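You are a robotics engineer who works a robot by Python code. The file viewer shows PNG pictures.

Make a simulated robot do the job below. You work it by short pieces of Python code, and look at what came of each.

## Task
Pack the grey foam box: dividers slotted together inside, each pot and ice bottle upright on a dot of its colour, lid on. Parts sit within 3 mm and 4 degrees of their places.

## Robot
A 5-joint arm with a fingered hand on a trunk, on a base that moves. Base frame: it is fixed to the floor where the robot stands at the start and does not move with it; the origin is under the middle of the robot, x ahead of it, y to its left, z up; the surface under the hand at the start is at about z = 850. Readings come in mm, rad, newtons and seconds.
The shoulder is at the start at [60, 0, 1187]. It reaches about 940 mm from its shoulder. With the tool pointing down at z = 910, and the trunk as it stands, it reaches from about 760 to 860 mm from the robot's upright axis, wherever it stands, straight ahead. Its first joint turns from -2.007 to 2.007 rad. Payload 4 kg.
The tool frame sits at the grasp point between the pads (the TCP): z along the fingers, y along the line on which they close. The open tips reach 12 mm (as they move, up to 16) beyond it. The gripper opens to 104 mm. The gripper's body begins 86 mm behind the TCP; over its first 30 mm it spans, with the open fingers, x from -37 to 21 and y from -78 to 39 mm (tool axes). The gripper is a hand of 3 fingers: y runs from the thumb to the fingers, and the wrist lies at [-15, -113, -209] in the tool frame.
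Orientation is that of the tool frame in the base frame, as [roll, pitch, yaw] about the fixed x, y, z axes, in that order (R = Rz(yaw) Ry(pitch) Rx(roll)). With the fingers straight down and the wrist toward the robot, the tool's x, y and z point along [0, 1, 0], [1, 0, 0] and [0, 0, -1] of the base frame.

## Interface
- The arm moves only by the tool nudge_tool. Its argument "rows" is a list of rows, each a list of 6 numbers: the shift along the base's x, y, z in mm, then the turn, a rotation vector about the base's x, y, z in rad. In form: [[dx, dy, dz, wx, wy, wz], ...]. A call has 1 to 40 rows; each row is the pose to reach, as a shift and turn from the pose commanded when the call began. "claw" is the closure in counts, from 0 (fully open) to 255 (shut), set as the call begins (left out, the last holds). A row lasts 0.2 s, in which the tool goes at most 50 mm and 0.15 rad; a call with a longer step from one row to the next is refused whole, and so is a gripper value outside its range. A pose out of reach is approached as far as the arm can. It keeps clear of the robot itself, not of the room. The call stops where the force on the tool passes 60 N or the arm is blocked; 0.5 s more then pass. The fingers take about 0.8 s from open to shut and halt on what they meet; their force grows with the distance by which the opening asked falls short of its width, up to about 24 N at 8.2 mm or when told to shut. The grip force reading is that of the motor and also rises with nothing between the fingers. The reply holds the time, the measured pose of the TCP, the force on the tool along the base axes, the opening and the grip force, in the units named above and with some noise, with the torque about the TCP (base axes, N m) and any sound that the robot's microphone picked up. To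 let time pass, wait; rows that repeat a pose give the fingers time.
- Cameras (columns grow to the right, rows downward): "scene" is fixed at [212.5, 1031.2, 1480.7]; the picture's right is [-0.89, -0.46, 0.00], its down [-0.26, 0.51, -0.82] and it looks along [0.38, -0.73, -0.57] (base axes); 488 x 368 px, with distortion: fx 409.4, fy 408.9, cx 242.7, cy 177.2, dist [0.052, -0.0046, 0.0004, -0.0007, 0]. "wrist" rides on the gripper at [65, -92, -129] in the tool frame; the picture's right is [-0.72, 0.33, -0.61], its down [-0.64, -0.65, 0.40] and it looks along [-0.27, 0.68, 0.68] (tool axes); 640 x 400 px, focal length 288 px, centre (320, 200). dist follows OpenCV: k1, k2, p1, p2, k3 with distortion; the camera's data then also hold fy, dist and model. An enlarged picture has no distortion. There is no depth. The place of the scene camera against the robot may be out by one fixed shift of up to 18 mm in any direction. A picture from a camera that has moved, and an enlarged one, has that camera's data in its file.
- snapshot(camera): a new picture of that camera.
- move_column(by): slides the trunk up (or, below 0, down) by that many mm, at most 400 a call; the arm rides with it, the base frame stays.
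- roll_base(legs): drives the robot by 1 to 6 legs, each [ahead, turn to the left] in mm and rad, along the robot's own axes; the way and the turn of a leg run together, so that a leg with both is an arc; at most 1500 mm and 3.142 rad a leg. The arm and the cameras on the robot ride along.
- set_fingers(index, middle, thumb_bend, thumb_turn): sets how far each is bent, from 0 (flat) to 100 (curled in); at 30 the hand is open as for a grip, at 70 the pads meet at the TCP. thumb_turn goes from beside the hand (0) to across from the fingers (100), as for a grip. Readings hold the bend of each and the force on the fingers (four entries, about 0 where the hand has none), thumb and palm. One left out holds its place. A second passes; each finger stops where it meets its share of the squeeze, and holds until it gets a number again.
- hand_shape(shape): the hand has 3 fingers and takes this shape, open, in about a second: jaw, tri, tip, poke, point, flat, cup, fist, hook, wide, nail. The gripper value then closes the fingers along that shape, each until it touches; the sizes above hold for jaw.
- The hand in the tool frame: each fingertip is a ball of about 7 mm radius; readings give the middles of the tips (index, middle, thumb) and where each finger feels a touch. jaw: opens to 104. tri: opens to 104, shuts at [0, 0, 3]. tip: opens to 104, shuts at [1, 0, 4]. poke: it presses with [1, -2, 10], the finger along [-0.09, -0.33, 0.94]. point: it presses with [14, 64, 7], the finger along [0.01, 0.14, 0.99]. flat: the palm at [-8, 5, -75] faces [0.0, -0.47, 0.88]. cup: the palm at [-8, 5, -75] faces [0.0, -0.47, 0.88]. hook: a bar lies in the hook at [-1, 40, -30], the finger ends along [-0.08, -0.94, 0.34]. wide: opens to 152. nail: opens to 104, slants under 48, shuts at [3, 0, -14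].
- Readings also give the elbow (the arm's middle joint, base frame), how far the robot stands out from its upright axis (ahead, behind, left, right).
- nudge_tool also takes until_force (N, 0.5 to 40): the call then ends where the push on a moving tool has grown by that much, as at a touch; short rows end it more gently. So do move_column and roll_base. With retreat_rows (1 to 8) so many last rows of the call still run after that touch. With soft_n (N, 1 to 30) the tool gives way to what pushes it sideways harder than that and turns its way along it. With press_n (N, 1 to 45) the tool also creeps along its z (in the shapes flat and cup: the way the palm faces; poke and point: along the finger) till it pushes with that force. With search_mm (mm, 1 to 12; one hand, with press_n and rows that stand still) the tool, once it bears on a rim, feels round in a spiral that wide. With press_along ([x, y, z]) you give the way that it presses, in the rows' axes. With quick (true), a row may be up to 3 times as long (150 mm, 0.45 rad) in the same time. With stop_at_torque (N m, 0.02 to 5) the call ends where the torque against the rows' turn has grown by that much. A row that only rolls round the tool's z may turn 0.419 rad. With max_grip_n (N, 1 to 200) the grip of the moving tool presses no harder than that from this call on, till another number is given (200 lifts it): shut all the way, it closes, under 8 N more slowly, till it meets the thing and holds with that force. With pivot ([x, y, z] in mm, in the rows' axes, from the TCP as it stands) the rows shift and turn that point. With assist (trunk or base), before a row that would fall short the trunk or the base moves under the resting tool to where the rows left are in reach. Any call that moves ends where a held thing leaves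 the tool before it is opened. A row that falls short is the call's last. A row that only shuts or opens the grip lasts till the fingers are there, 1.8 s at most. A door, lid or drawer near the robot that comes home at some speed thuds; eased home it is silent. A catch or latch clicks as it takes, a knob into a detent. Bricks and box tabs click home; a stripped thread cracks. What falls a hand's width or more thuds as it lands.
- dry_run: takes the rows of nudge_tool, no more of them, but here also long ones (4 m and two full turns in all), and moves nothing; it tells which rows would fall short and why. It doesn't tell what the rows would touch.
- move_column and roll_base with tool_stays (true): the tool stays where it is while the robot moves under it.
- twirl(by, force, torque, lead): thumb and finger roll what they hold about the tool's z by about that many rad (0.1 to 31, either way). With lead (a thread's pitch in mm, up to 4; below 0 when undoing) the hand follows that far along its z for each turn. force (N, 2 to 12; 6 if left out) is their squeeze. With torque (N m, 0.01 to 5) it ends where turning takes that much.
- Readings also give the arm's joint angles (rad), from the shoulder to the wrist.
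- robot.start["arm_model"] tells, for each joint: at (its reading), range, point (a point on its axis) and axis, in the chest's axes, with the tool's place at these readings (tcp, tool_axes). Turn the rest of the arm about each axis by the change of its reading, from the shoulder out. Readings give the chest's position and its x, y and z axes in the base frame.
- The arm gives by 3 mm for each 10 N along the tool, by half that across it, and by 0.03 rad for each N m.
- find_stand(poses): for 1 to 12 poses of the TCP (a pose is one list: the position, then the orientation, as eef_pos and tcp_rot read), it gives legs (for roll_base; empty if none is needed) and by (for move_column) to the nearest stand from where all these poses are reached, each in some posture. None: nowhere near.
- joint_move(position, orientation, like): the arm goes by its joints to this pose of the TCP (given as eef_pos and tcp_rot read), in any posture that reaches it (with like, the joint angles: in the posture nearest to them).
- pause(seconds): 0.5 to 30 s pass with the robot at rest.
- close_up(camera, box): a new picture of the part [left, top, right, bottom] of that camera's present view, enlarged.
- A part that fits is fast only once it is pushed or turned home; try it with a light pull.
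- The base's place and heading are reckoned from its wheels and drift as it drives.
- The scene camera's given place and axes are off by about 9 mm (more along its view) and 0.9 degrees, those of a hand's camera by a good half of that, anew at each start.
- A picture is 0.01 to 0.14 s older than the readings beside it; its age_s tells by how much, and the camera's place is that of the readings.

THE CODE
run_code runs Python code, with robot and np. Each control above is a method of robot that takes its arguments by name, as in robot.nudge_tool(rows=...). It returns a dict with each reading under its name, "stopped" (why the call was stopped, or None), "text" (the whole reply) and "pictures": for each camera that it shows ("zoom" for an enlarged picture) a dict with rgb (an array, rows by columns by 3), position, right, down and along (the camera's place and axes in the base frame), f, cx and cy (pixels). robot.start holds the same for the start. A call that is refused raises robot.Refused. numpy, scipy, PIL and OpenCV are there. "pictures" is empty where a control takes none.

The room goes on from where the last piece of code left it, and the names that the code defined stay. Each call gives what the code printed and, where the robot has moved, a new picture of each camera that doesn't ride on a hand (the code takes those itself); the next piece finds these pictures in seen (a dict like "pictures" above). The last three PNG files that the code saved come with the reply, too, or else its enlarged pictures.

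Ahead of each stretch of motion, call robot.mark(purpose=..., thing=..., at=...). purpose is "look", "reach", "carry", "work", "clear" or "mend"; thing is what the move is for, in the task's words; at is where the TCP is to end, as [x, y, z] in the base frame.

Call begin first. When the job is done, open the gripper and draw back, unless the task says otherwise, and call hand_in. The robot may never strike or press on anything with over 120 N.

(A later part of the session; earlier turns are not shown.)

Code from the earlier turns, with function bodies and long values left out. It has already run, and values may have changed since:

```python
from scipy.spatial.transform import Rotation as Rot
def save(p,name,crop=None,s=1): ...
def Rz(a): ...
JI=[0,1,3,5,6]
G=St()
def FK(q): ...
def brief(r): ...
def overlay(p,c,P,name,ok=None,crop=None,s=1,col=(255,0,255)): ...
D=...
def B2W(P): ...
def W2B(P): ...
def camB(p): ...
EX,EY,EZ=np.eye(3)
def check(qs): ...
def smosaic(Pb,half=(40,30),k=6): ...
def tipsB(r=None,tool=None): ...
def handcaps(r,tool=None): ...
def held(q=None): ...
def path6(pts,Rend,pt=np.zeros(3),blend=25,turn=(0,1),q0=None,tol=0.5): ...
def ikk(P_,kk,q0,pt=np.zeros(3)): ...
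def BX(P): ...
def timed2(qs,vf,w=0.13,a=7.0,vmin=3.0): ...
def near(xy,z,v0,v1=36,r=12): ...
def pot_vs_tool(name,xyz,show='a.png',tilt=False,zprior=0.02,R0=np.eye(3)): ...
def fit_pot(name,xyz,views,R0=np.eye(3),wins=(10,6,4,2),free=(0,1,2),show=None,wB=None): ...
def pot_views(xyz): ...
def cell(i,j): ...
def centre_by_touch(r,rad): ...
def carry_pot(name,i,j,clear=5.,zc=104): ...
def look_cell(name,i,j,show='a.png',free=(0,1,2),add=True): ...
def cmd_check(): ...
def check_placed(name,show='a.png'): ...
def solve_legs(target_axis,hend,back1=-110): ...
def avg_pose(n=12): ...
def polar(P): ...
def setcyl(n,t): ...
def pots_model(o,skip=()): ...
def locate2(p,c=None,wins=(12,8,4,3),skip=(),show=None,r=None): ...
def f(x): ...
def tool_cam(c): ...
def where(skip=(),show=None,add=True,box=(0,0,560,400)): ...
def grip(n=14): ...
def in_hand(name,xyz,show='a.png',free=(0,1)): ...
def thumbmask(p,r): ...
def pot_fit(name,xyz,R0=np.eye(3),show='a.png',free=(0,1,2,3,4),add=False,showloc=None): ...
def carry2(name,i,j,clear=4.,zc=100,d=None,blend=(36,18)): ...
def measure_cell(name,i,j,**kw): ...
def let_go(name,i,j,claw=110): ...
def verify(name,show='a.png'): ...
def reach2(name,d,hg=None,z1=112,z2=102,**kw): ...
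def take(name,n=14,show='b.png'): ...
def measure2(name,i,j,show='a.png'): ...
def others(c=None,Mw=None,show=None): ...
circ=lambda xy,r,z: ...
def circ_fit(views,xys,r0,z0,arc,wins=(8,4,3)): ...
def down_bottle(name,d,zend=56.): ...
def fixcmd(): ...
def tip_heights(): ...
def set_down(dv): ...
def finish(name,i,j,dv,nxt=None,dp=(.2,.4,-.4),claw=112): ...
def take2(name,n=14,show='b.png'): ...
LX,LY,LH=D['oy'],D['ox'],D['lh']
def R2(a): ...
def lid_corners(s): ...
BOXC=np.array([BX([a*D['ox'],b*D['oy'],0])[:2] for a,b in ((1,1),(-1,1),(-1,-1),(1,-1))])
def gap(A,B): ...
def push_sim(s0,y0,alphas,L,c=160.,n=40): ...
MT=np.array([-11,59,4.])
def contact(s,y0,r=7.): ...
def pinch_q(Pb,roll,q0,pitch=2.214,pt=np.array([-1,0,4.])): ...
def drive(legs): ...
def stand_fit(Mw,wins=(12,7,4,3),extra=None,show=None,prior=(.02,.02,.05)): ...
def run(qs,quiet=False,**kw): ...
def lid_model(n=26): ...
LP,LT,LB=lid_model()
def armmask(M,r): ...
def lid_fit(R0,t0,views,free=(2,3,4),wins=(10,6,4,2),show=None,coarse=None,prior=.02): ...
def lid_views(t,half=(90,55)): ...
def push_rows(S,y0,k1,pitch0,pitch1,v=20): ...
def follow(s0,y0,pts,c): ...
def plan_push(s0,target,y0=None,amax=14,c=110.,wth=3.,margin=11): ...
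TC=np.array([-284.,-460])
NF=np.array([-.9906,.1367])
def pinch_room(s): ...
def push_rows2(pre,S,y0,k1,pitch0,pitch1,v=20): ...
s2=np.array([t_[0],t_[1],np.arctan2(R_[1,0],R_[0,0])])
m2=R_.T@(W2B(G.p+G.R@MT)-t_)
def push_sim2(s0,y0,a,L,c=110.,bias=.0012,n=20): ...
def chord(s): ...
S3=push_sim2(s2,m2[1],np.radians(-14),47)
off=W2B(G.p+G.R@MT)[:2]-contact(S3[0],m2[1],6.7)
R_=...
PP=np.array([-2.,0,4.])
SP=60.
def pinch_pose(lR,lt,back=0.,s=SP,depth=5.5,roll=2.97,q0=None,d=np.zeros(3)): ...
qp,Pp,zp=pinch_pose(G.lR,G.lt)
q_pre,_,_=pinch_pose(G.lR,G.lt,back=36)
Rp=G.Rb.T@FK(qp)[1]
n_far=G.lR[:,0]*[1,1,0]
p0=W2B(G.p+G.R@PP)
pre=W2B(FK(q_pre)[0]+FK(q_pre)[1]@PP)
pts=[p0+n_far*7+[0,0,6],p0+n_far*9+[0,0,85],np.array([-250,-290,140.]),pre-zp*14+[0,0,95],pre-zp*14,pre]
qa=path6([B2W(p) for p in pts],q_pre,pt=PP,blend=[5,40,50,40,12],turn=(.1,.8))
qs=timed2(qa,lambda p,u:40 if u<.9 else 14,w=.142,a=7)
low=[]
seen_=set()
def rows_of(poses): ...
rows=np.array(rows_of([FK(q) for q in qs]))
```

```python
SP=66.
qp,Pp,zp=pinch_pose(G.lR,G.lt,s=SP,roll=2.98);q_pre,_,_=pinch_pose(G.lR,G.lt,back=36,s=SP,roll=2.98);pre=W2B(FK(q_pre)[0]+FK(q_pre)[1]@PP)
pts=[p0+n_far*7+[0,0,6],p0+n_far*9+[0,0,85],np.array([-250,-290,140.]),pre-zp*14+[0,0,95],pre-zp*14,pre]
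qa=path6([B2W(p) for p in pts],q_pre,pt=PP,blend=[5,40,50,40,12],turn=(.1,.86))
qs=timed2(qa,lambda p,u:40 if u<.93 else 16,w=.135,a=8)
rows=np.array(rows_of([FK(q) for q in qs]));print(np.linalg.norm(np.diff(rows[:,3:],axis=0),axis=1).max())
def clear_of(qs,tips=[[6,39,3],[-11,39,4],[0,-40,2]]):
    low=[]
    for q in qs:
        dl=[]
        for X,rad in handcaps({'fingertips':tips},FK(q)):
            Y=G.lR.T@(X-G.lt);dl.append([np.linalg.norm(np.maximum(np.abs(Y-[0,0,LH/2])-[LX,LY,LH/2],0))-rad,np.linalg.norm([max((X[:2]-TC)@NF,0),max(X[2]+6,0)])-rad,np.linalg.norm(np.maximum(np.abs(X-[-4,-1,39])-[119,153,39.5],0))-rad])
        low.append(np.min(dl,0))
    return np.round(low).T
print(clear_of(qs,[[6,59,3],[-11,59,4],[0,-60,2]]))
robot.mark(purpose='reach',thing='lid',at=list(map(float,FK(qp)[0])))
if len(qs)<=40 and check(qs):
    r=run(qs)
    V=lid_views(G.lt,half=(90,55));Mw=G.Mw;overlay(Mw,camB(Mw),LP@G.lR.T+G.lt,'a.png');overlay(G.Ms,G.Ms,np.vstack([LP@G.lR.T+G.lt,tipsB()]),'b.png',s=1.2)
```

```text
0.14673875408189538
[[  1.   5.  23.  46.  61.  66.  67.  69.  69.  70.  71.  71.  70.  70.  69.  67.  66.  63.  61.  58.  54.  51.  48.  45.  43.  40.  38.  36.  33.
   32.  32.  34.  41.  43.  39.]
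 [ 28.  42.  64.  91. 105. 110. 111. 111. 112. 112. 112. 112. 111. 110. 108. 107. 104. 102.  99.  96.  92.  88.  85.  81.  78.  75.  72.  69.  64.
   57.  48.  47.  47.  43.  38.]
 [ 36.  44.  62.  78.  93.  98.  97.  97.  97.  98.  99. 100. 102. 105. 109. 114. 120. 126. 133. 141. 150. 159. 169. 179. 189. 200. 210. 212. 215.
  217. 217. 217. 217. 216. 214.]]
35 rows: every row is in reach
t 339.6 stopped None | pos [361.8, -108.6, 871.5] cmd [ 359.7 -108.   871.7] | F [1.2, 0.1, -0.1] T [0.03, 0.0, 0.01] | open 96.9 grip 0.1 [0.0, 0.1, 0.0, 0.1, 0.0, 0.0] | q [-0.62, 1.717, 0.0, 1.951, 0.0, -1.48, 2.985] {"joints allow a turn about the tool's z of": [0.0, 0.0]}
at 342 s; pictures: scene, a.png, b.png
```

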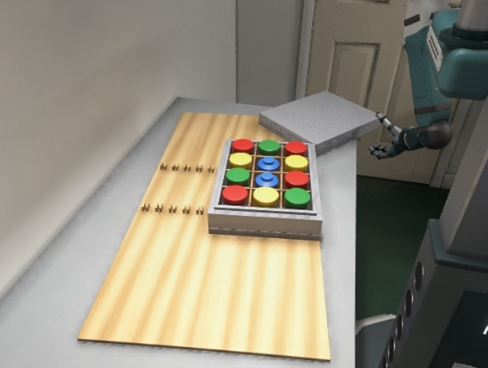

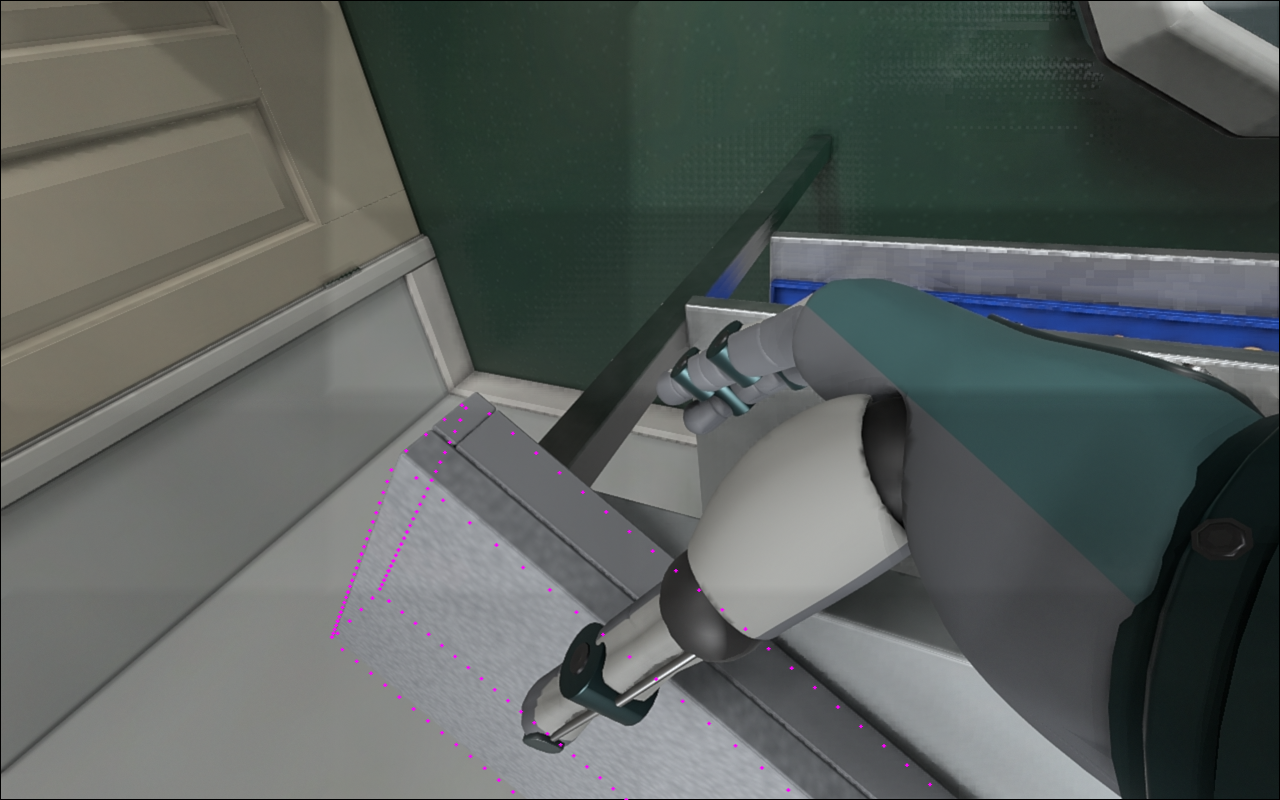

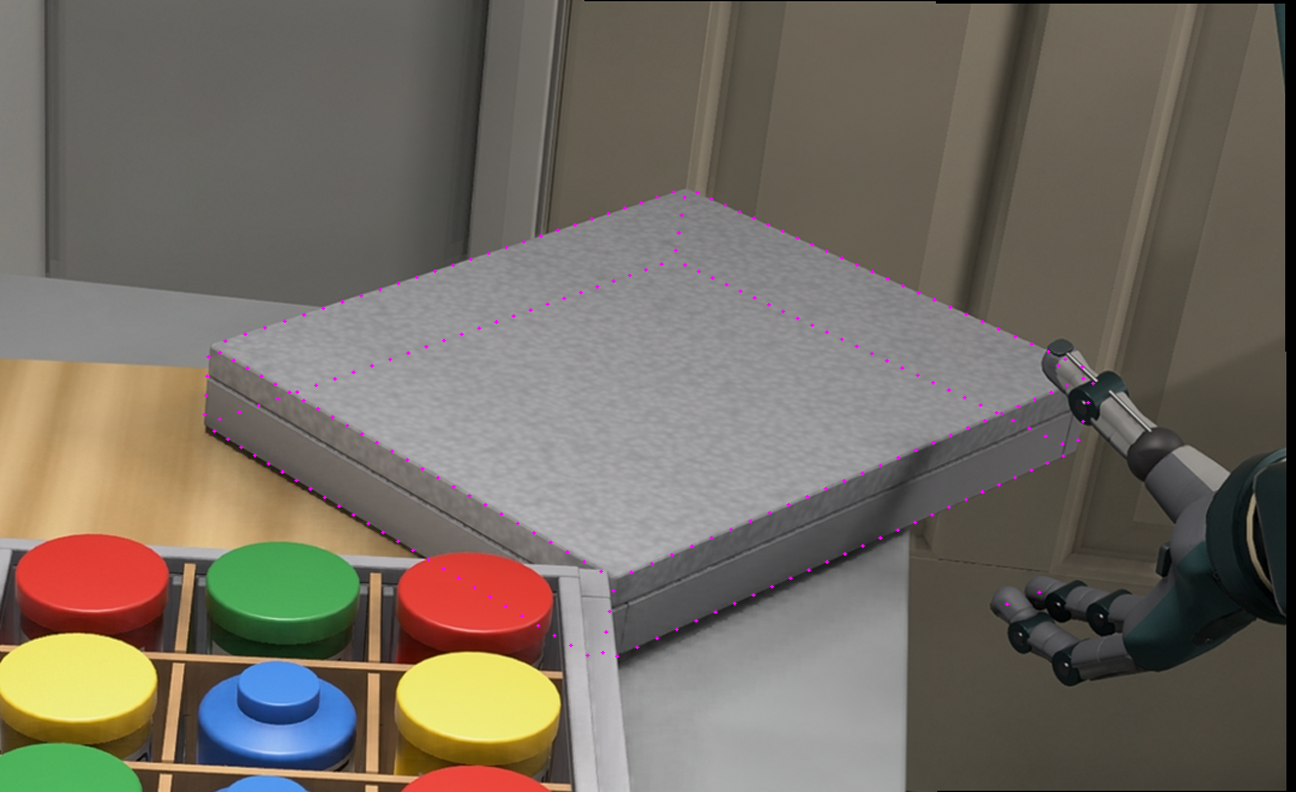

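```python
def lid_model(n=30):
    P=[];T=[];C=np.array([[LX,LY],[-LX,LY],[-LX,-LY],[LX,-LY]]);u=np.linspace(.02,.98,n)[:,None]
    for z in (LH,0.):
        for i in range(4):
            a,b=np.r_[C[i],z],np.r_[C[(i+1)%4],z];P.append(a+(b-a)*u);T.append(np.tile((b-a)/np.linalg.norm(b-a),(n,1)))
    u=np.linspace(.01,.3,14)[:,None]
    for z in (LH,0.): a,b=np.r_[C[1],z],np.r_[C[0],z];P.append(a+(b-a)*u);T.append(np.tile(EX,(14,1)))
    for i in range(4): P.append(np.c_[np.tile(C[i],(8,1)),np.linspace(4,LH-4,8)]);T.append(np.tile(EZ,(8,1)))
    return np.vstack(P),np.vstack(T),[([-LX,-LY,0],[LX,LY,LH])]
LP,LT,LB=lid_model()
lR0,lt0=G.lR.copy(),G.lt.copy()
Rs,ts=lid_fit(lR0,lt0,V[:1],free=(0,1,2,3,4,5),wins=(4,3,2),prior=.3)
Rw,tw=lid_fit(lR0,lt0,V[1:],free=(3,4,5),wins=(16,12,8,5),prior=.05);Rw,tw=lid_fit(Rw,tw,V[1:],free=(0,1,2,3,4,5),wins=(8,5,3,2),prior=.1,show=('a.png',))
pt_=np.array([-LX+SP,LY-5.5,LH/2])
print('pinch point: old',lR0@pt_+lt0,'scene',Rs@pt_+ts,'wrist',Rw@pt_+tw)
pw,Rtw=tool_cam(V[1][1]);print('tool by the picture\'s reading',pw,'commanded',W2B(G.p),'reading',W2B(G.r['eef_pos']))
print('pinch point in tool (wrist)',Rtw.T@(Rw@pt_+tw-pw)*G.sc,'normal',Rtw.T@Rw[:,2],'edge',Rtw.T@Rw[:,0])
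Rc=G.Rb.T@G.R;print('pinch point in commanded tool (scene)',Rc.T@(Rs@pt_+ts-W2B(G.p))*G.sc,Rc.T@Rs[:,2],Rc.T@Rs[:,0])
```

```text
lid centre [-154.99 -374.     -3.69] yaw 43.81 tilt [-1.95 -0.61] [193] 0.36
lid centre [-155.32 -373.66   -6.97] yaw 43.87 tilt [-1.9  -0.66] [102] 0.44
lid centre [-155.35 -372.97   -5.63] yaw 44.12 tilt [-2.36 -0.69] [100] 0.14
pinch point: old [-296.39 -351.89   11.14] scene [-296.38 -352.28   10.69] wrist [-296.95 -352.      7.74]
tool by the picture's reading [-319.3  -319.13    8.67] commanded [-319.62 -319.29   11.06] reading [-317.99 -320.74   10.85]
pinch point in tool (wrist) [-1.59  1.48 40.  ] normal [ 0.17 -0.99  0.01] edge [-0.96 -0.17 -0.21]
pinch point in commanded tool (scene) [-2.17  0.44 40.61] [ 0.16 -0.99 -0.  ] [-0.97 -0.16 -0.2 ]
at 342 s; pictures: a.png
```

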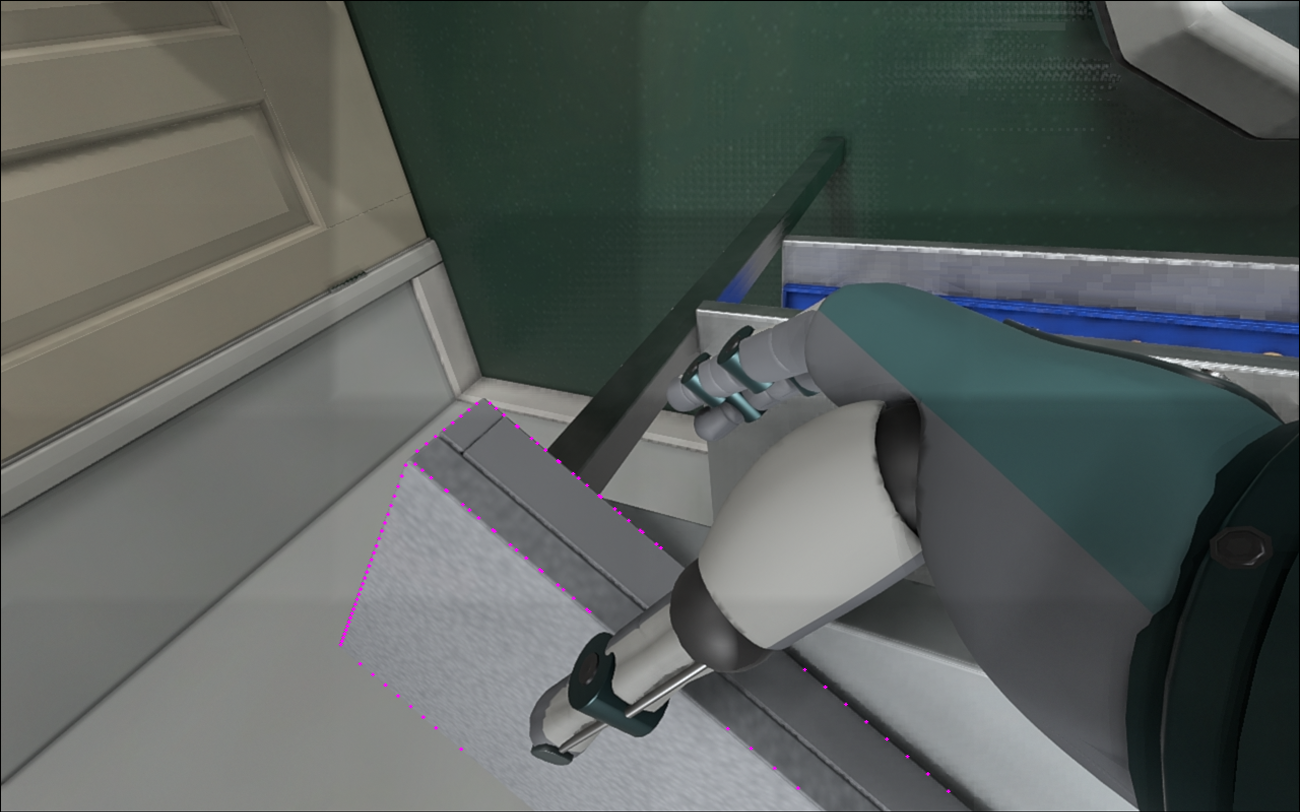

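```python
G.lR,G.lt=Rs,ts
key=lambda q:np.array([q[1]+q[3]+q[5],q[6]])
def qmove(dW,q0=None,pt=PP,dk=(0,0)):
    q0=G.q if q0 is None else q0;p,R=FK(q0);q,e=ikk(p+R@pt+dW,key(q0)+dk,q0,pt);assert e<.1;return q
dW=G.R@np.array([0.,1.5,36.2])
qs=[qmove(dW*u) for u in (.1,.3,.55,.78,.93,1)]
if check(qs): r=run(qs,claw=95)
V=lid_views(G.lt,half=(90,55))
Rw,tw=lid_fit(G.lR,G.lt,V[1:],free=(3,4,5),wins=(16,12,8,5),prior=.05);Rw,tw=lid_fit(Rw,tw,V[1:],free=(0,1,2,3,4,5),wins=(8,5,3,2),prior=.1,show=('a.png',))
pw,Rtw=tool_cam(V[1][1]);print('pinch point in tool (wrist)',Rtw.T@(Rw@pt_+tw-pw)*G.sc,Rtw.T@Rw[:,2])
for tip in r['fingertips']: print('tip in lid',Rw.T@(pw+Rtw@np.array(tip)/G.sc-tw)-[-LX,LY,0])
G.lR,G.lt=Rs,ts
Ms=smosaic(tipsB().mean(0),half=(40,30));save(Ms,'b.png',s=2)
```

```text
6 rows: every row is in reach
t 345.5 stopped None | pos [390.5, -127.1, 871.8] cmd [ 389.9 -127.9  870.5] | F [0.2, 0.0, -0.9] T [0.01, -0.03, 0.0] | open 65.6 grip 0.0 [0.0, 0.1, 0.1, 0.0, 0.1, 0.1] | q [-0.628, 1.679, 0.0, 1.892, 0.0, -1.382, 2.988] {"joints allow a turn about the tool's z of": [0.0, 0.0]}
lid centre [-156.44 -372.35   -4.21] yaw 43.81 tilt [-1.95 -0.61] [95] 0.42
lid centre [-155.5  -373.45   -4.16] yaw 43.97 tilt [-2.37 -0.59] [93] 0.13
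pinch point in tool (wrist) [-1.52  0.82  3.84] [ 0.16 -0.99  0.01]
tip in lid [ 52.52  -4.33 -17.41]
tip in lid [ 68.19  -7.23 -20.78]
tip in lid [71.82 -5.01 58.57]
at 345 s; pictures: scene, a.png, b.png
```

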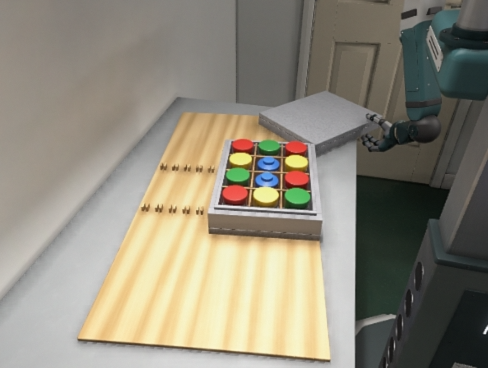

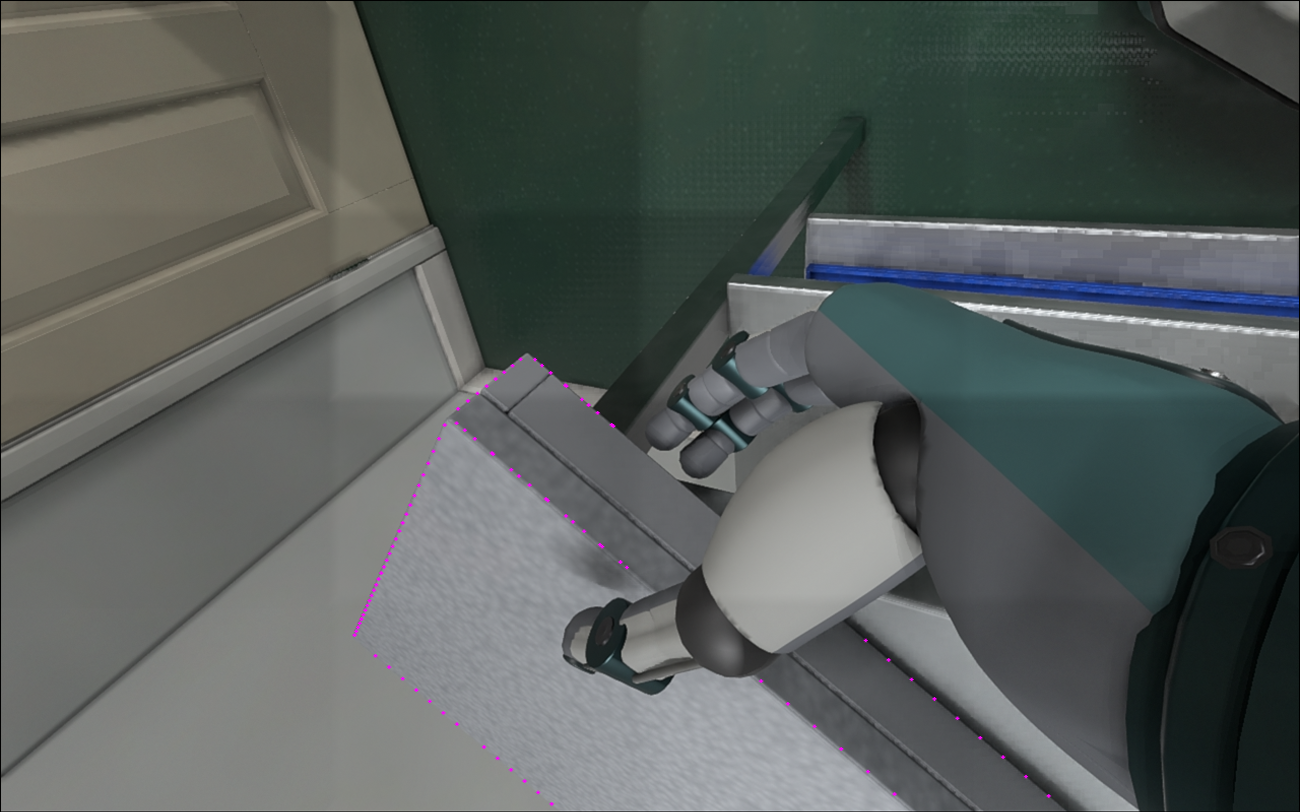

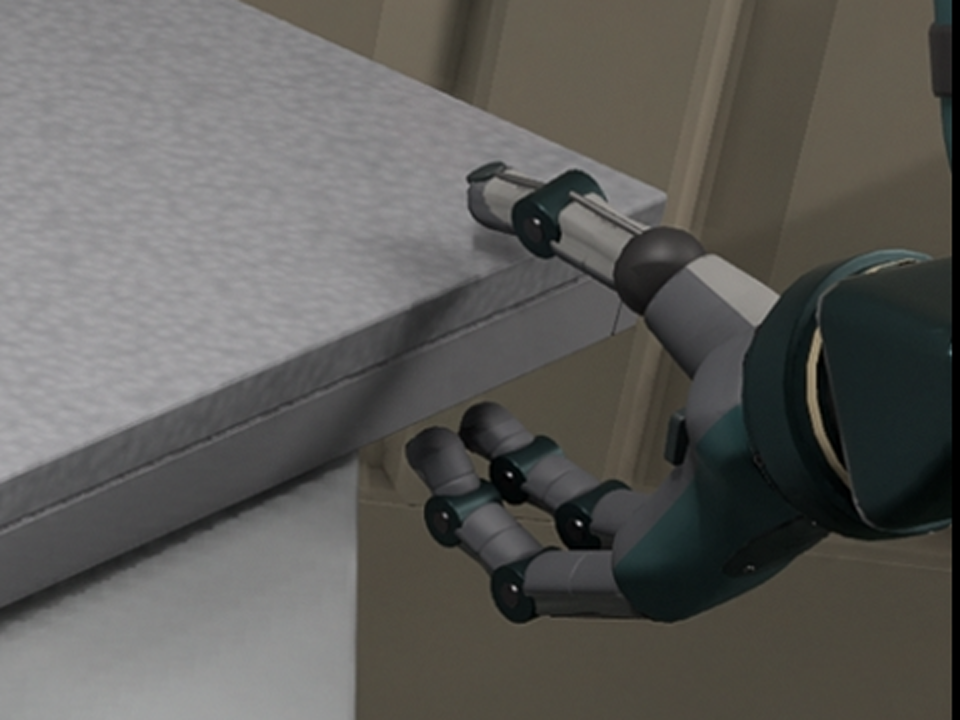

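```python
r=robot.nudge_tool(rows=[[0]*6]*4,claw=255,max_grip_n=18);G.r=r;G.log.append(r);brief(r);print(r['fingertips'],r['bend'])
def lid_now(R0,t0,show=('a.png','b.png'),half=(90,55),cam=None):
    V=lid_views(t0,half=half)
    if cam is not None: V[1]=(G.Mw,cam(G.Mw),V[1][2])
    Rs,ts=lid_fit(R0,t0,V[:1],free=(0,1,2,3,4,5),wins=(12,8,5,3,2),prior=.1,show=show[:1])
    Rw,tw=lid_fit(Rs,ts,V[1:],free=(3,4,5),wins=(16,12,8,5),prior=.05);Rw,tw=lid_fit(Rw,tw,V[1:],free=(0,1,2,3,4,5),wins=(8,5,3,2),prior=.1,show=show[1:])
    pw,Rtw=tool_cam(V[1][1]);G.iR,G.it=Rtw.T@Rw,Rtw.T@(tw-pw)*G.sc
    print('in tool: pinch point',G.it+G.iR@pt_*G.sc,'normal',(G.iR[:,2]*1000).round(),'edge',(G.iR[:,0]*1000).round())
    print('tips in lid',[(Rw.T@(pw+Rtw@np.array(tip)/G.sc-tw)-[-LX,LY,0]).round(1).tolist() for tip in G.r['fingertips']])
    G.lR,G.lt=Rs,ts;G.V=V;return Rs,ts
Rs,ts=lid_now(G.lR,G.lt)
```

```text
t 347.5 stopped None | pos [390.6, -126.9, 871.8] cmd [ 389.9 -127.9  870.5] | F [-0.2, 0.2, 0.9] T [0.03, -0.03, -0.02] | open 31.2 grip 17.6 [12.9, 4.7, 0.1, 0.0, 17.7, 0.0] | q [-0.628, 1.679, 0.0, 1.892, 0.0, -1.382, 2.99] {'mean force': [-0.1, -0.29, -0.17], 'touch': [[6.4, 18.3, 4.2], [-10.0, 16.3, 3.9], [-0.3, -23.3, 3.0]], "joints allow a turn about the tool's z of": [0.0, 0.0]}
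[[5.9, 22.4, 3.8], [-11.0, 19.6, 3.1], [1.0, -27.7, 3.7]] [58.0, 60.0, 55.0, 100.0]
lid centre [-155.01 -373.99   -2.58] yaw 43.65 tilt [-1.18 -0.31] [178] 0.36
lid centre [-156.54 -371.81   -2.77] yaw 43.65 tilt [-1.18 -0.31] [89] 0.36
lid centre [-155.73 -372.72   -2.62] yaw 43.80 tilt [-1.59 -0.32] [88] 0.16
in tool: pinch point [-1.52 -2.63  2.92] normal [ 150. -989.   11.] edge [-969. -149. -196.]
tips in lid [[55.0, -4.4, -4.5], [71.8, -7.1, -4.3], [67.1, -6.2, 43.9]]
at 348 s; pictures: scene, a.png, b.png
```

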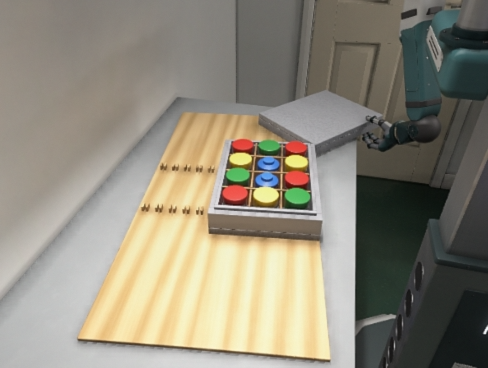

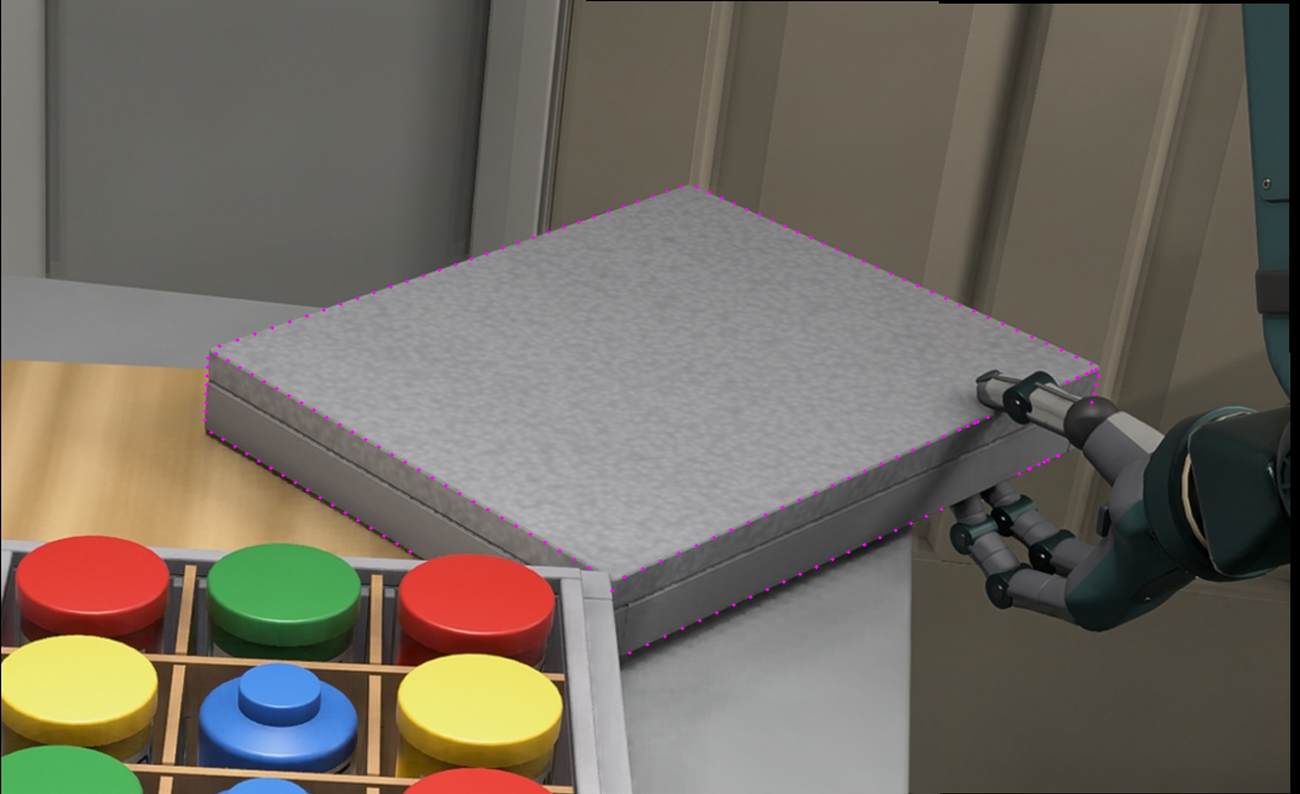

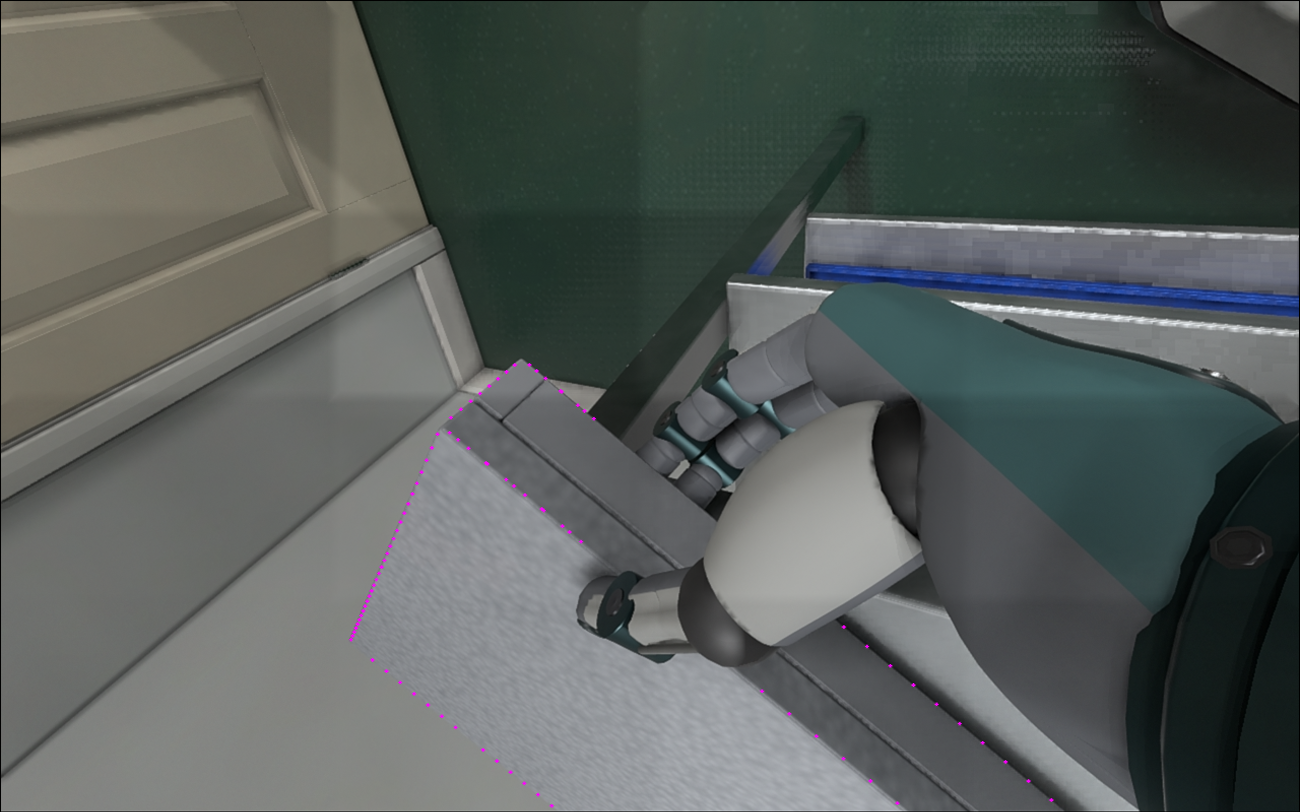

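```python
robot.mark(purpose='carry',thing='lid',at=list(map(float,B2W(BX([-D['ox']+5.5,-D['oy']+SP,95])))))
qs=[qmove(np.array([0,0,z])) for z in (2,6,12,18,23,25,25,25)]
if check(qs): r=run(qs)
print(r['fingertips'])
Rs,ts=lid_now(G.lR,G.lt+[0,0,19])
```

```text
8 rows: every row is in reach
t 349.2 stopped None | pos [391.2, -128.6, 894.5] cmd [ 389.9 -127.9  895.5] | F [-0.1, 0.3, 0.0] T [-0.01, 0.05, 0.02] | open 30.7 grip 17.9 [11.7, 6.4, 0.1, 0.1, 17.5, 0.0] | q [-0.623, 1.607, 0.0, 1.974, 0.0, -1.388, 2.979] {'mean force': [0.02, 0.28, -0.58], 'touch': [[7.8, 18.5, 4.2], [-11.4, 15.9, 4.1], [-0.8, -22.9, 2.8]], "joints allow a turn about the tool's z of": [0.0, 0.0]}
[[6.7, 22.7, 3.9], [-10.8, 20.5, 3.5], [-1.3, -27.5, 2.3]]
lid centre [-156.28 -381.14   13.94] yaw 43.19 tilt [-0.69  0.61] [81] 0.71
lid centre [-150.35 -386.99    7.29] yaw 43.19 tilt [-0.69  0.61] [70] 2.01
lid centre [-158.45 -372.98   11.81] yaw 44.09 tilt [2.38 1.08] [84] 0.13
in tool: pinch point [-2.03 -2.2   3.35] normal [  86. -996.   21.] edge [-976.  -88. -198.]
tips in lid [[55.3, -4.4, -4.9], [72.5, -7.5, -4.2], [67.7, -4.2, 44.0]]
at 349 s; pictures: scene, a.png, b.png
```

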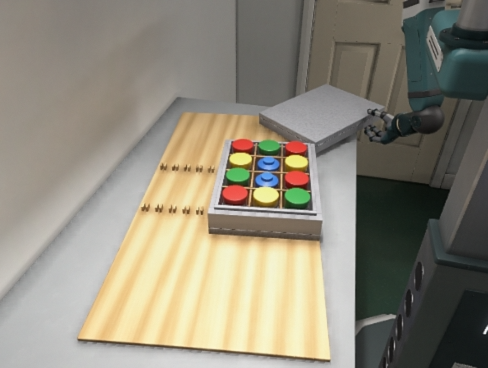

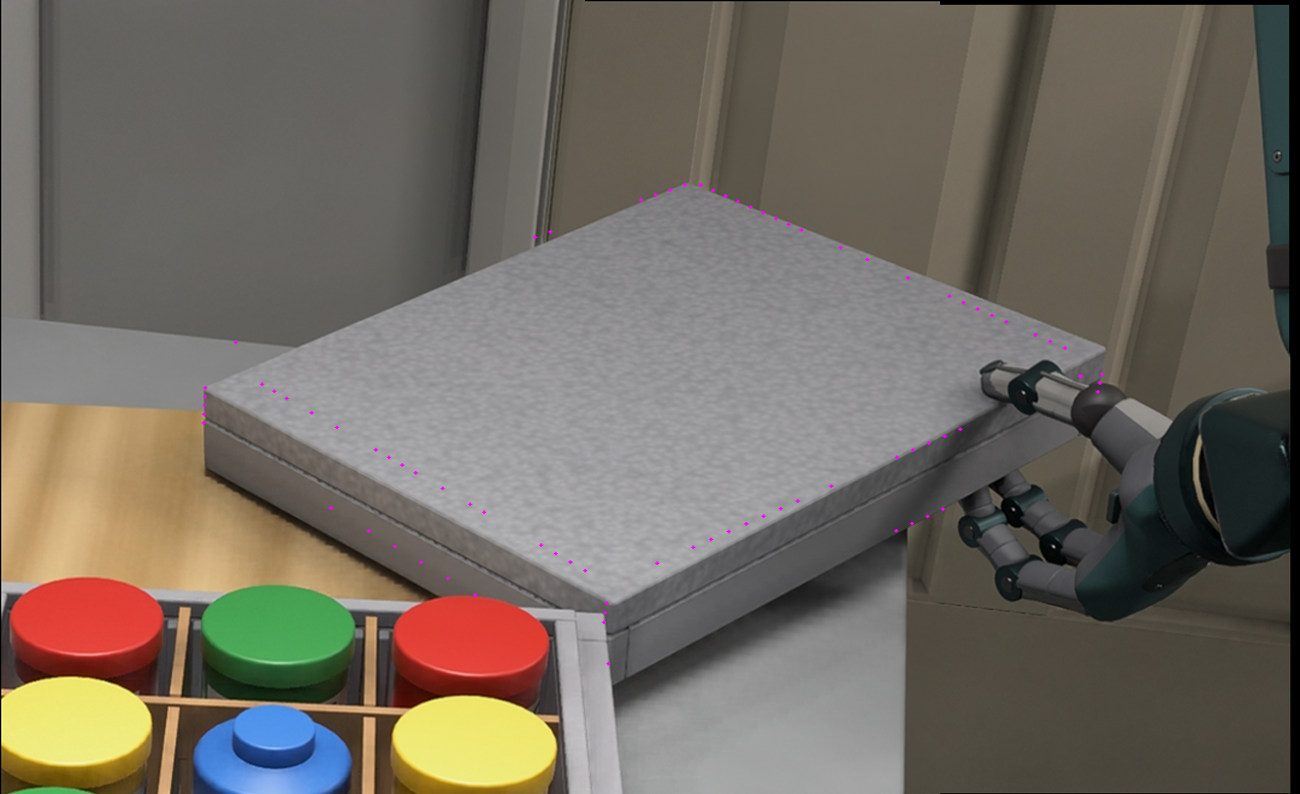

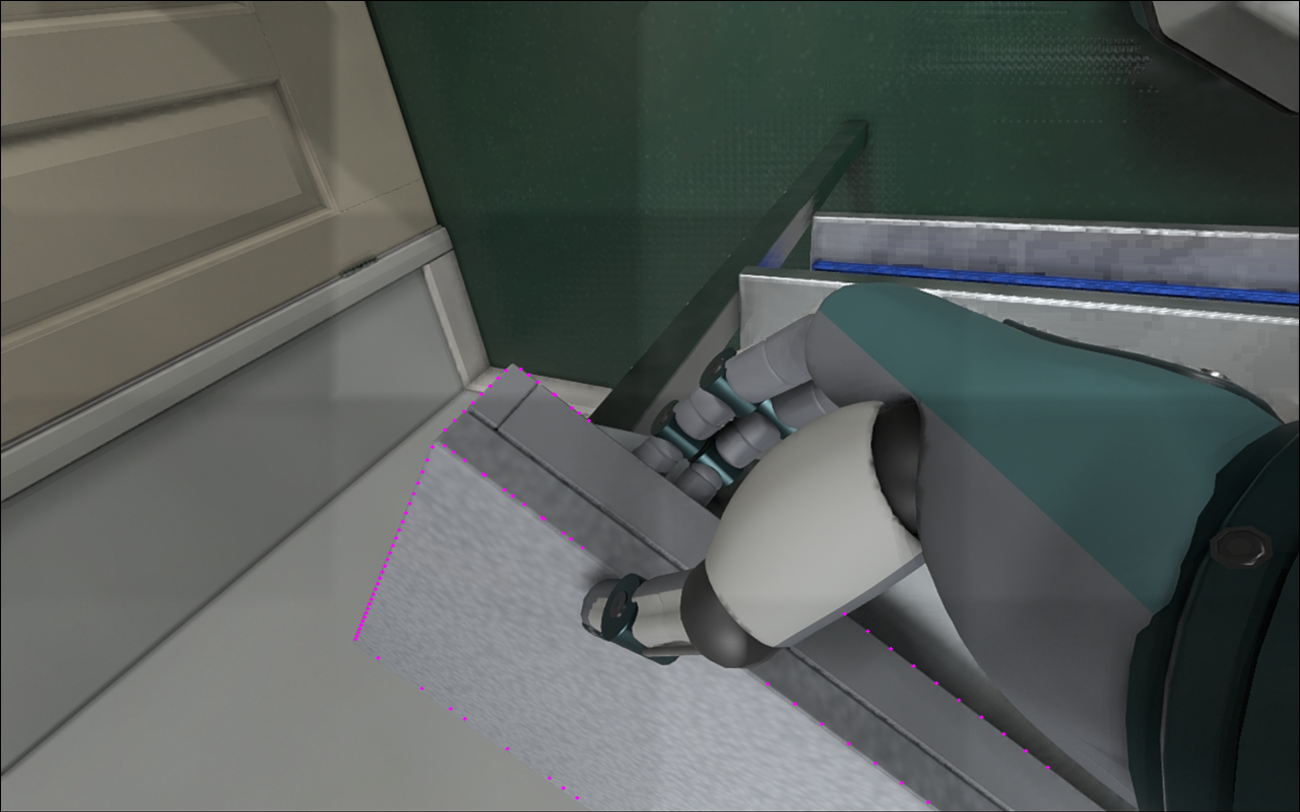

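```python
def lid_from_hand():
    Rt=G.Rb.T@G.R;return Rt@G.iR,W2B(G.p+G.R@G.it)
def corners3(R,t): return np.array([[LX,LY,0],[-LX,LY,0],[-LX,-LY,0],[LX,-LY,0]])@R.T+t
Rs,ts=lid_now(*lid_from_hand());print('corners FL NL NR FR',corners3(Rs,ts).round(1).tolist())
```

```text
lid centre [-157.23 -374.09   12.91] yaw 43.91 tilt [2.61 1.25] [182] 0.35
lid centre [-159.56 -371.46   12.66] yaw 43.91 tilt [2.61 1.25] [88] 0.73
lid centre [-158.57 -372.31   12.77] yaw 44.19 tilt [2.15 1.21] [88] 0.16
in tool: pinch point [-1.99 -2.57  2.84] normal [  88. -996.   17.] edge [-976.  -90. -200.]
tips in lid [[55.1, -4.8, -5.2], [72.3, -7.9, -4.6], [67.7, -4.9, 43.6]]
corners FL NL NR FR [[-129.8, -182.8, 7.5], [-349.2, -394.1, 22.1], [-184.7, -565.3, 18.3], [34.8, -354.1, 3.7]]
at 349 s; pictures: a.png, b.png
```

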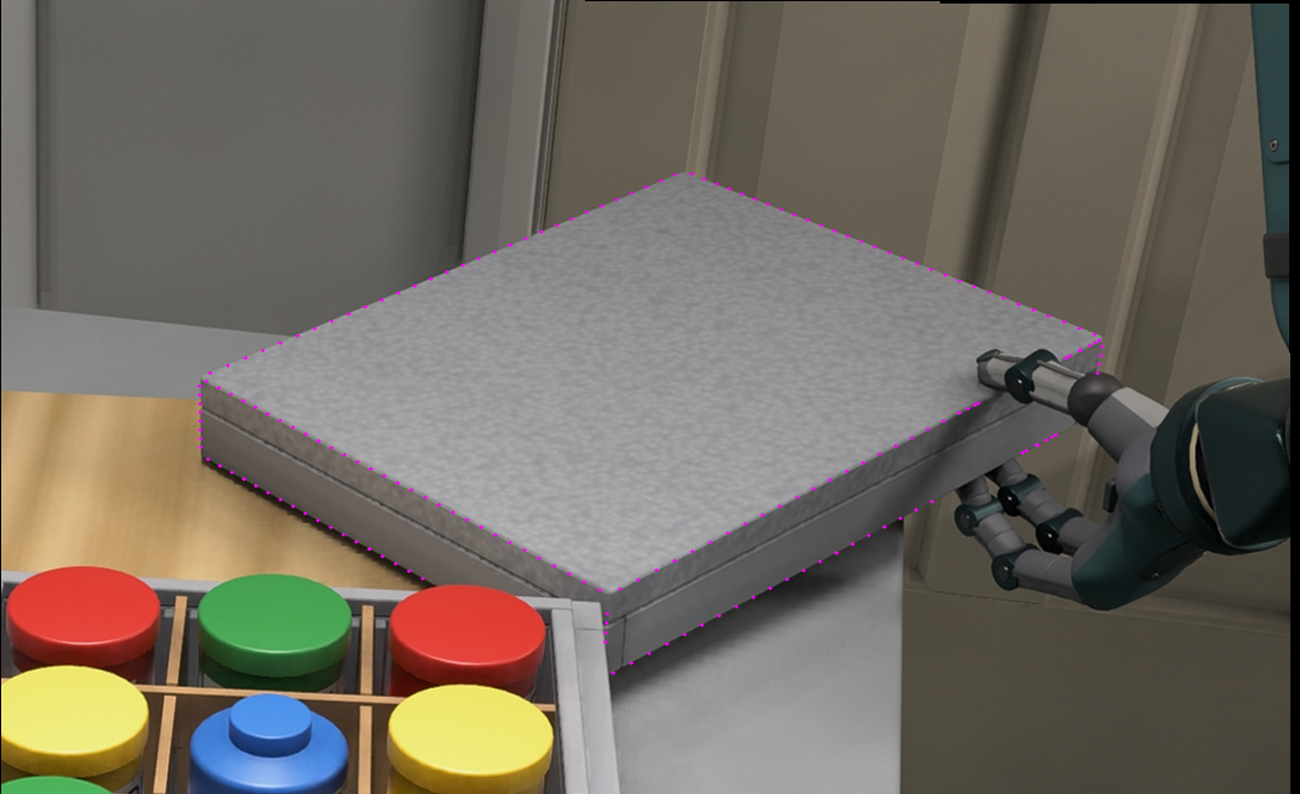

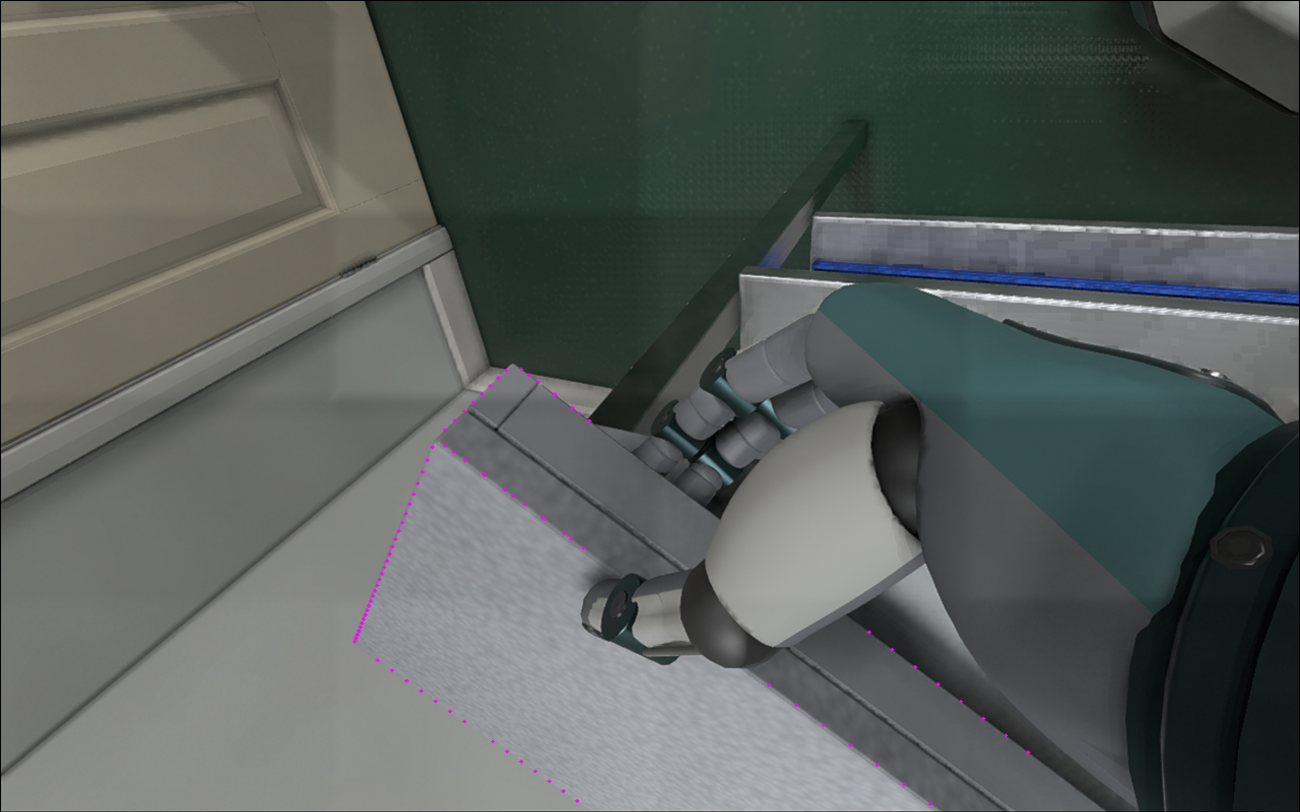

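```python
def hold_lid(R,t): G.oR=G.R.T@G.Rb@R;G.ot=G.R.T@(B2W(t)-G.p)
hold_lid(Rs,ts)
FE=np.array([0,-LY,0.])     # middle of the lid's far bottom edge
def lid_q(Pfar,rise,roll=2.995,q0=None):
    """far bottom edge's middle at Pfar; near edge higher by rise at the pinch"""
    q=(G.q if q0 is None else q0).copy();pt=G.ot+G.oR@FE*G.sc;pit=key(q)[0]
    for k in range(6):
        q,e=ikk(B2W(Pfar),np.array([pit,roll]),q,pt);R,t=held(q);now=(R@[-LX+SP,2*LY,0])[2];pit+=(rise-now)/250
    assert e<.1;return q
def yaw_of(R): return np.degrees(np.arctan2(R[1,0],R[0,0]))
Pfar=BX([D['ox'],0,D['hw']]);qg=np.array([-1.35,1.5,0,2.2,0,-1.45,2.99])
Cp_keep=G.Cp.copy()
for d_ in (0,10,20,30):
    G.Cp=Cp_keep+G.CR[:,0]*d_
    for rise in (8,19):
        q=lid_q(Pfar,rise,q0=qg);R,t=held(q);print(d_,rise,'yaw %.2f'%yaw_of(R),(corners3(R,t)[:,2]-D['hw']).round(1),q[JI].round(2))
G.Cp=Cp_keep.copy()
```

```text
0 8 yaw 89.46 [-0.1 10.2  5.1 -5.1] [-1.43  1.52  2.2  -1.51  3.  ]
0 19 yaw 89.54 [14.6 20.2  2.8 -2.8] [-1.43  1.45  2.25 -1.43  3.  ]
10 8 yaw 90.42 [-0.1 10.2  5.1 -5.1] [-1.45  1.52  2.2  -1.51  3.  ]
10 19 yaw 90.49 [14.6 20.2  2.8 -2.8] [-1.45  1.45  2.25 -1.43  3.  ]
20 8 yaw 91.37 [-0.1 10.2  5.1 -5.1] [-1.46  1.52  2.19 -1.5   3.  ]
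20 19 yaw 91.45 [14.6 20.2  2.8 -2.8] [-1.46  1.44  2.25 -1.42  3.  ]
30 8 yaw 92.33 [-0.1 10.2  5.1 -5.1] [-1.48  1.52  2.19 -1.5   3.  ]
30 19 yaw 92.41 [14.6 20.2  2.8 -2.8] [-1.48  1.44  2.24 -1.42  3.  ]
at 349 s; pictures: none, as the robot has not moved
```

```python
q_h=lid_q(Pfar+[1,0,33],19,q0=qg);ph=W2B(FK(q_h)[0]+FK(q_h)[1]@PP);p0=W2B(G.p+G.R@PP);ax=W2B(G.Cp+G.CR@[60,0,0])
(r0,a0),(r1,a1)=polar(p0),polar(ph);zc=146.
arc=[np.array([ax[0]+(r0+(r1-r0)*u)*np.cos(a0+(a1-a0)*u),ax[1]+(r0+(r1-r0)*u)*np.sin(a0+(a1-a0)*u),zc]) for u in (0,.25,.5,.75,1)]
qa=path6([B2W(p) for p in arc+[ph]],q_h,pt=PP,blend=[26,35,35,35,12],turn=(.35,.97))
qs=timed2(qa,lambda p,u:28,w=.08,a=4)
out=[]
for q in qs:
    R,t=held(q);C=corners3(R,t);s=np.array([t[0],t[1],np.radians(yaw_of(R))]);out.append([gap(lid_corners(s),BOXC),C[:,2].min(),q[3]*100])
print(np.round(out).T)
if check(qs):
    r=run(qs);print(r['fingertips'])
    G.boxhides=False
    Rs,ts=lid_now(*held(),half=(95,75));print('corners',corners3(Rs,ts).round(1).tolist());print('planned',corners3(*held()).round(1).tolist())
```

```text
[[  29.   29.   29.   29.   29.   29.   17.  -10.  -37.  -65.  -93. -122. -150. -179. -208. -236. -252. -248. -242. -238. -238. -238.]
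 [   9.   17.   30.   46.   66.   90.  113.  115.  115.  115.  114.  114.  113.  112.  111.  110.  110.  109.  109.  102.   94.   89.]
 [ 198.  201.  205.  210.  216.  223.  229.  231.  232.  232.  233.  234.  235.  236.  237.  238.  239.  239.  240.  238.  236.  234.]]
22 rows: would fall short: row 12, 13, 14, 15, 16, 17, 18, 19, 20, 21, 22 (row 12: the arm would meet the robot's body; short by 13.0 mm and 0.035 rad; another posture of the arm reaches the last pose; with assist the robot looks for a place from which the rows are in reach)
at 349 s; pictures: scene
```

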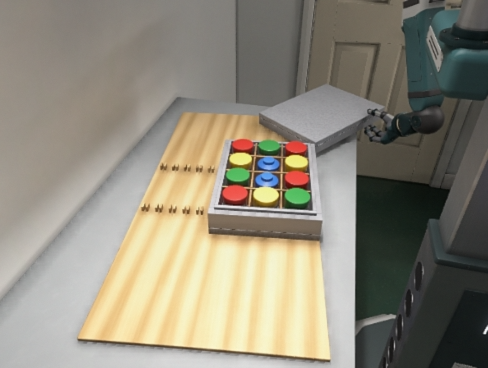

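```python
def probe(pB_list,qe):
    qa=path6([B2W(p) for p in pB_list],qe,pt=PP,blend=20,turn=(.1,.5));qs=timed2(qa,lambda p,u:45,w=.13,a=20,vmin=20)
    d=robot.dry_run(rows=rows_of([FK(q) for q in qs]));return len(qs),d['text'].split('\n')[0][:230]
def onarc(r,a,z): return np.array([ax[0]+r*np.cos(a),ax[1]+r*np.sin(a),z])
print(r0,np.degrees(a0),r1,np.degrees(a1),ph)
for z in (146,128,110,95):
    print(z,probe([onarc(r0+50,a0,z),onarc(r0+50,(a0+a1)/2,z),onarc(r1+80,a1,z),onarc(r1+40,a1,z),onarc(r1+20,a1,z),onarc(r1,a1,z)],q_h))
print(G.r['text'][-500:])
```

```text
433.0597880060349 -63.82660426178515 392.3925987721842 -17.92855769459739 [-114.53  -84.24  125.74]
146 (14, "would fall short: row 14 (row 14: the arm would meet the robot's body; short by 29.0 mm and 0.0 rad; another posture of the arm reaches the last pose; with assist the robot looks for a place from which the rows are in reach)")
128 (13, "would fall short: row 13 (row 13: the arm would meet the robot's body; short by 16.0 mm and 0.0 rad; another posture of the arm reaches the last pose; with assist the robot looks for a place from which the rows are in reach)")
110 (13, 'every row is in reach')
95 (13, 'every row is in reach')
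-10.8, 20.5, 3.5], [-1.3, -27.5, 2.3]]
touch: [[7.8, 18.5, 4.2], [-11.4, 15.9, 4.1], [-0.8, -22.9, 2.8]]
joint angles: [-0.623, 1.607, 0.0, 1.974, 0.0, -1.388, 2.979]
elbow: [321.9, -61.5, 1338.4]
joints allow a turn about the tool's z of: [0.0, 0.0]
trunk travel left (down, up): [-902.0, 88.0]
robot x, y, heading: [36.0, 204.4, -1.29]
stands out: [439.0, 286.0, 326.0, 326.0]
chest position: [38.6, 204.8, 1388.3]
chest axes: [[0.2773, -0.9608, 0.0], [0.9608, 0.2773, -0.0002], [0.0002, 0.0, 1.0]]
at 349 s; pictures: scene
```

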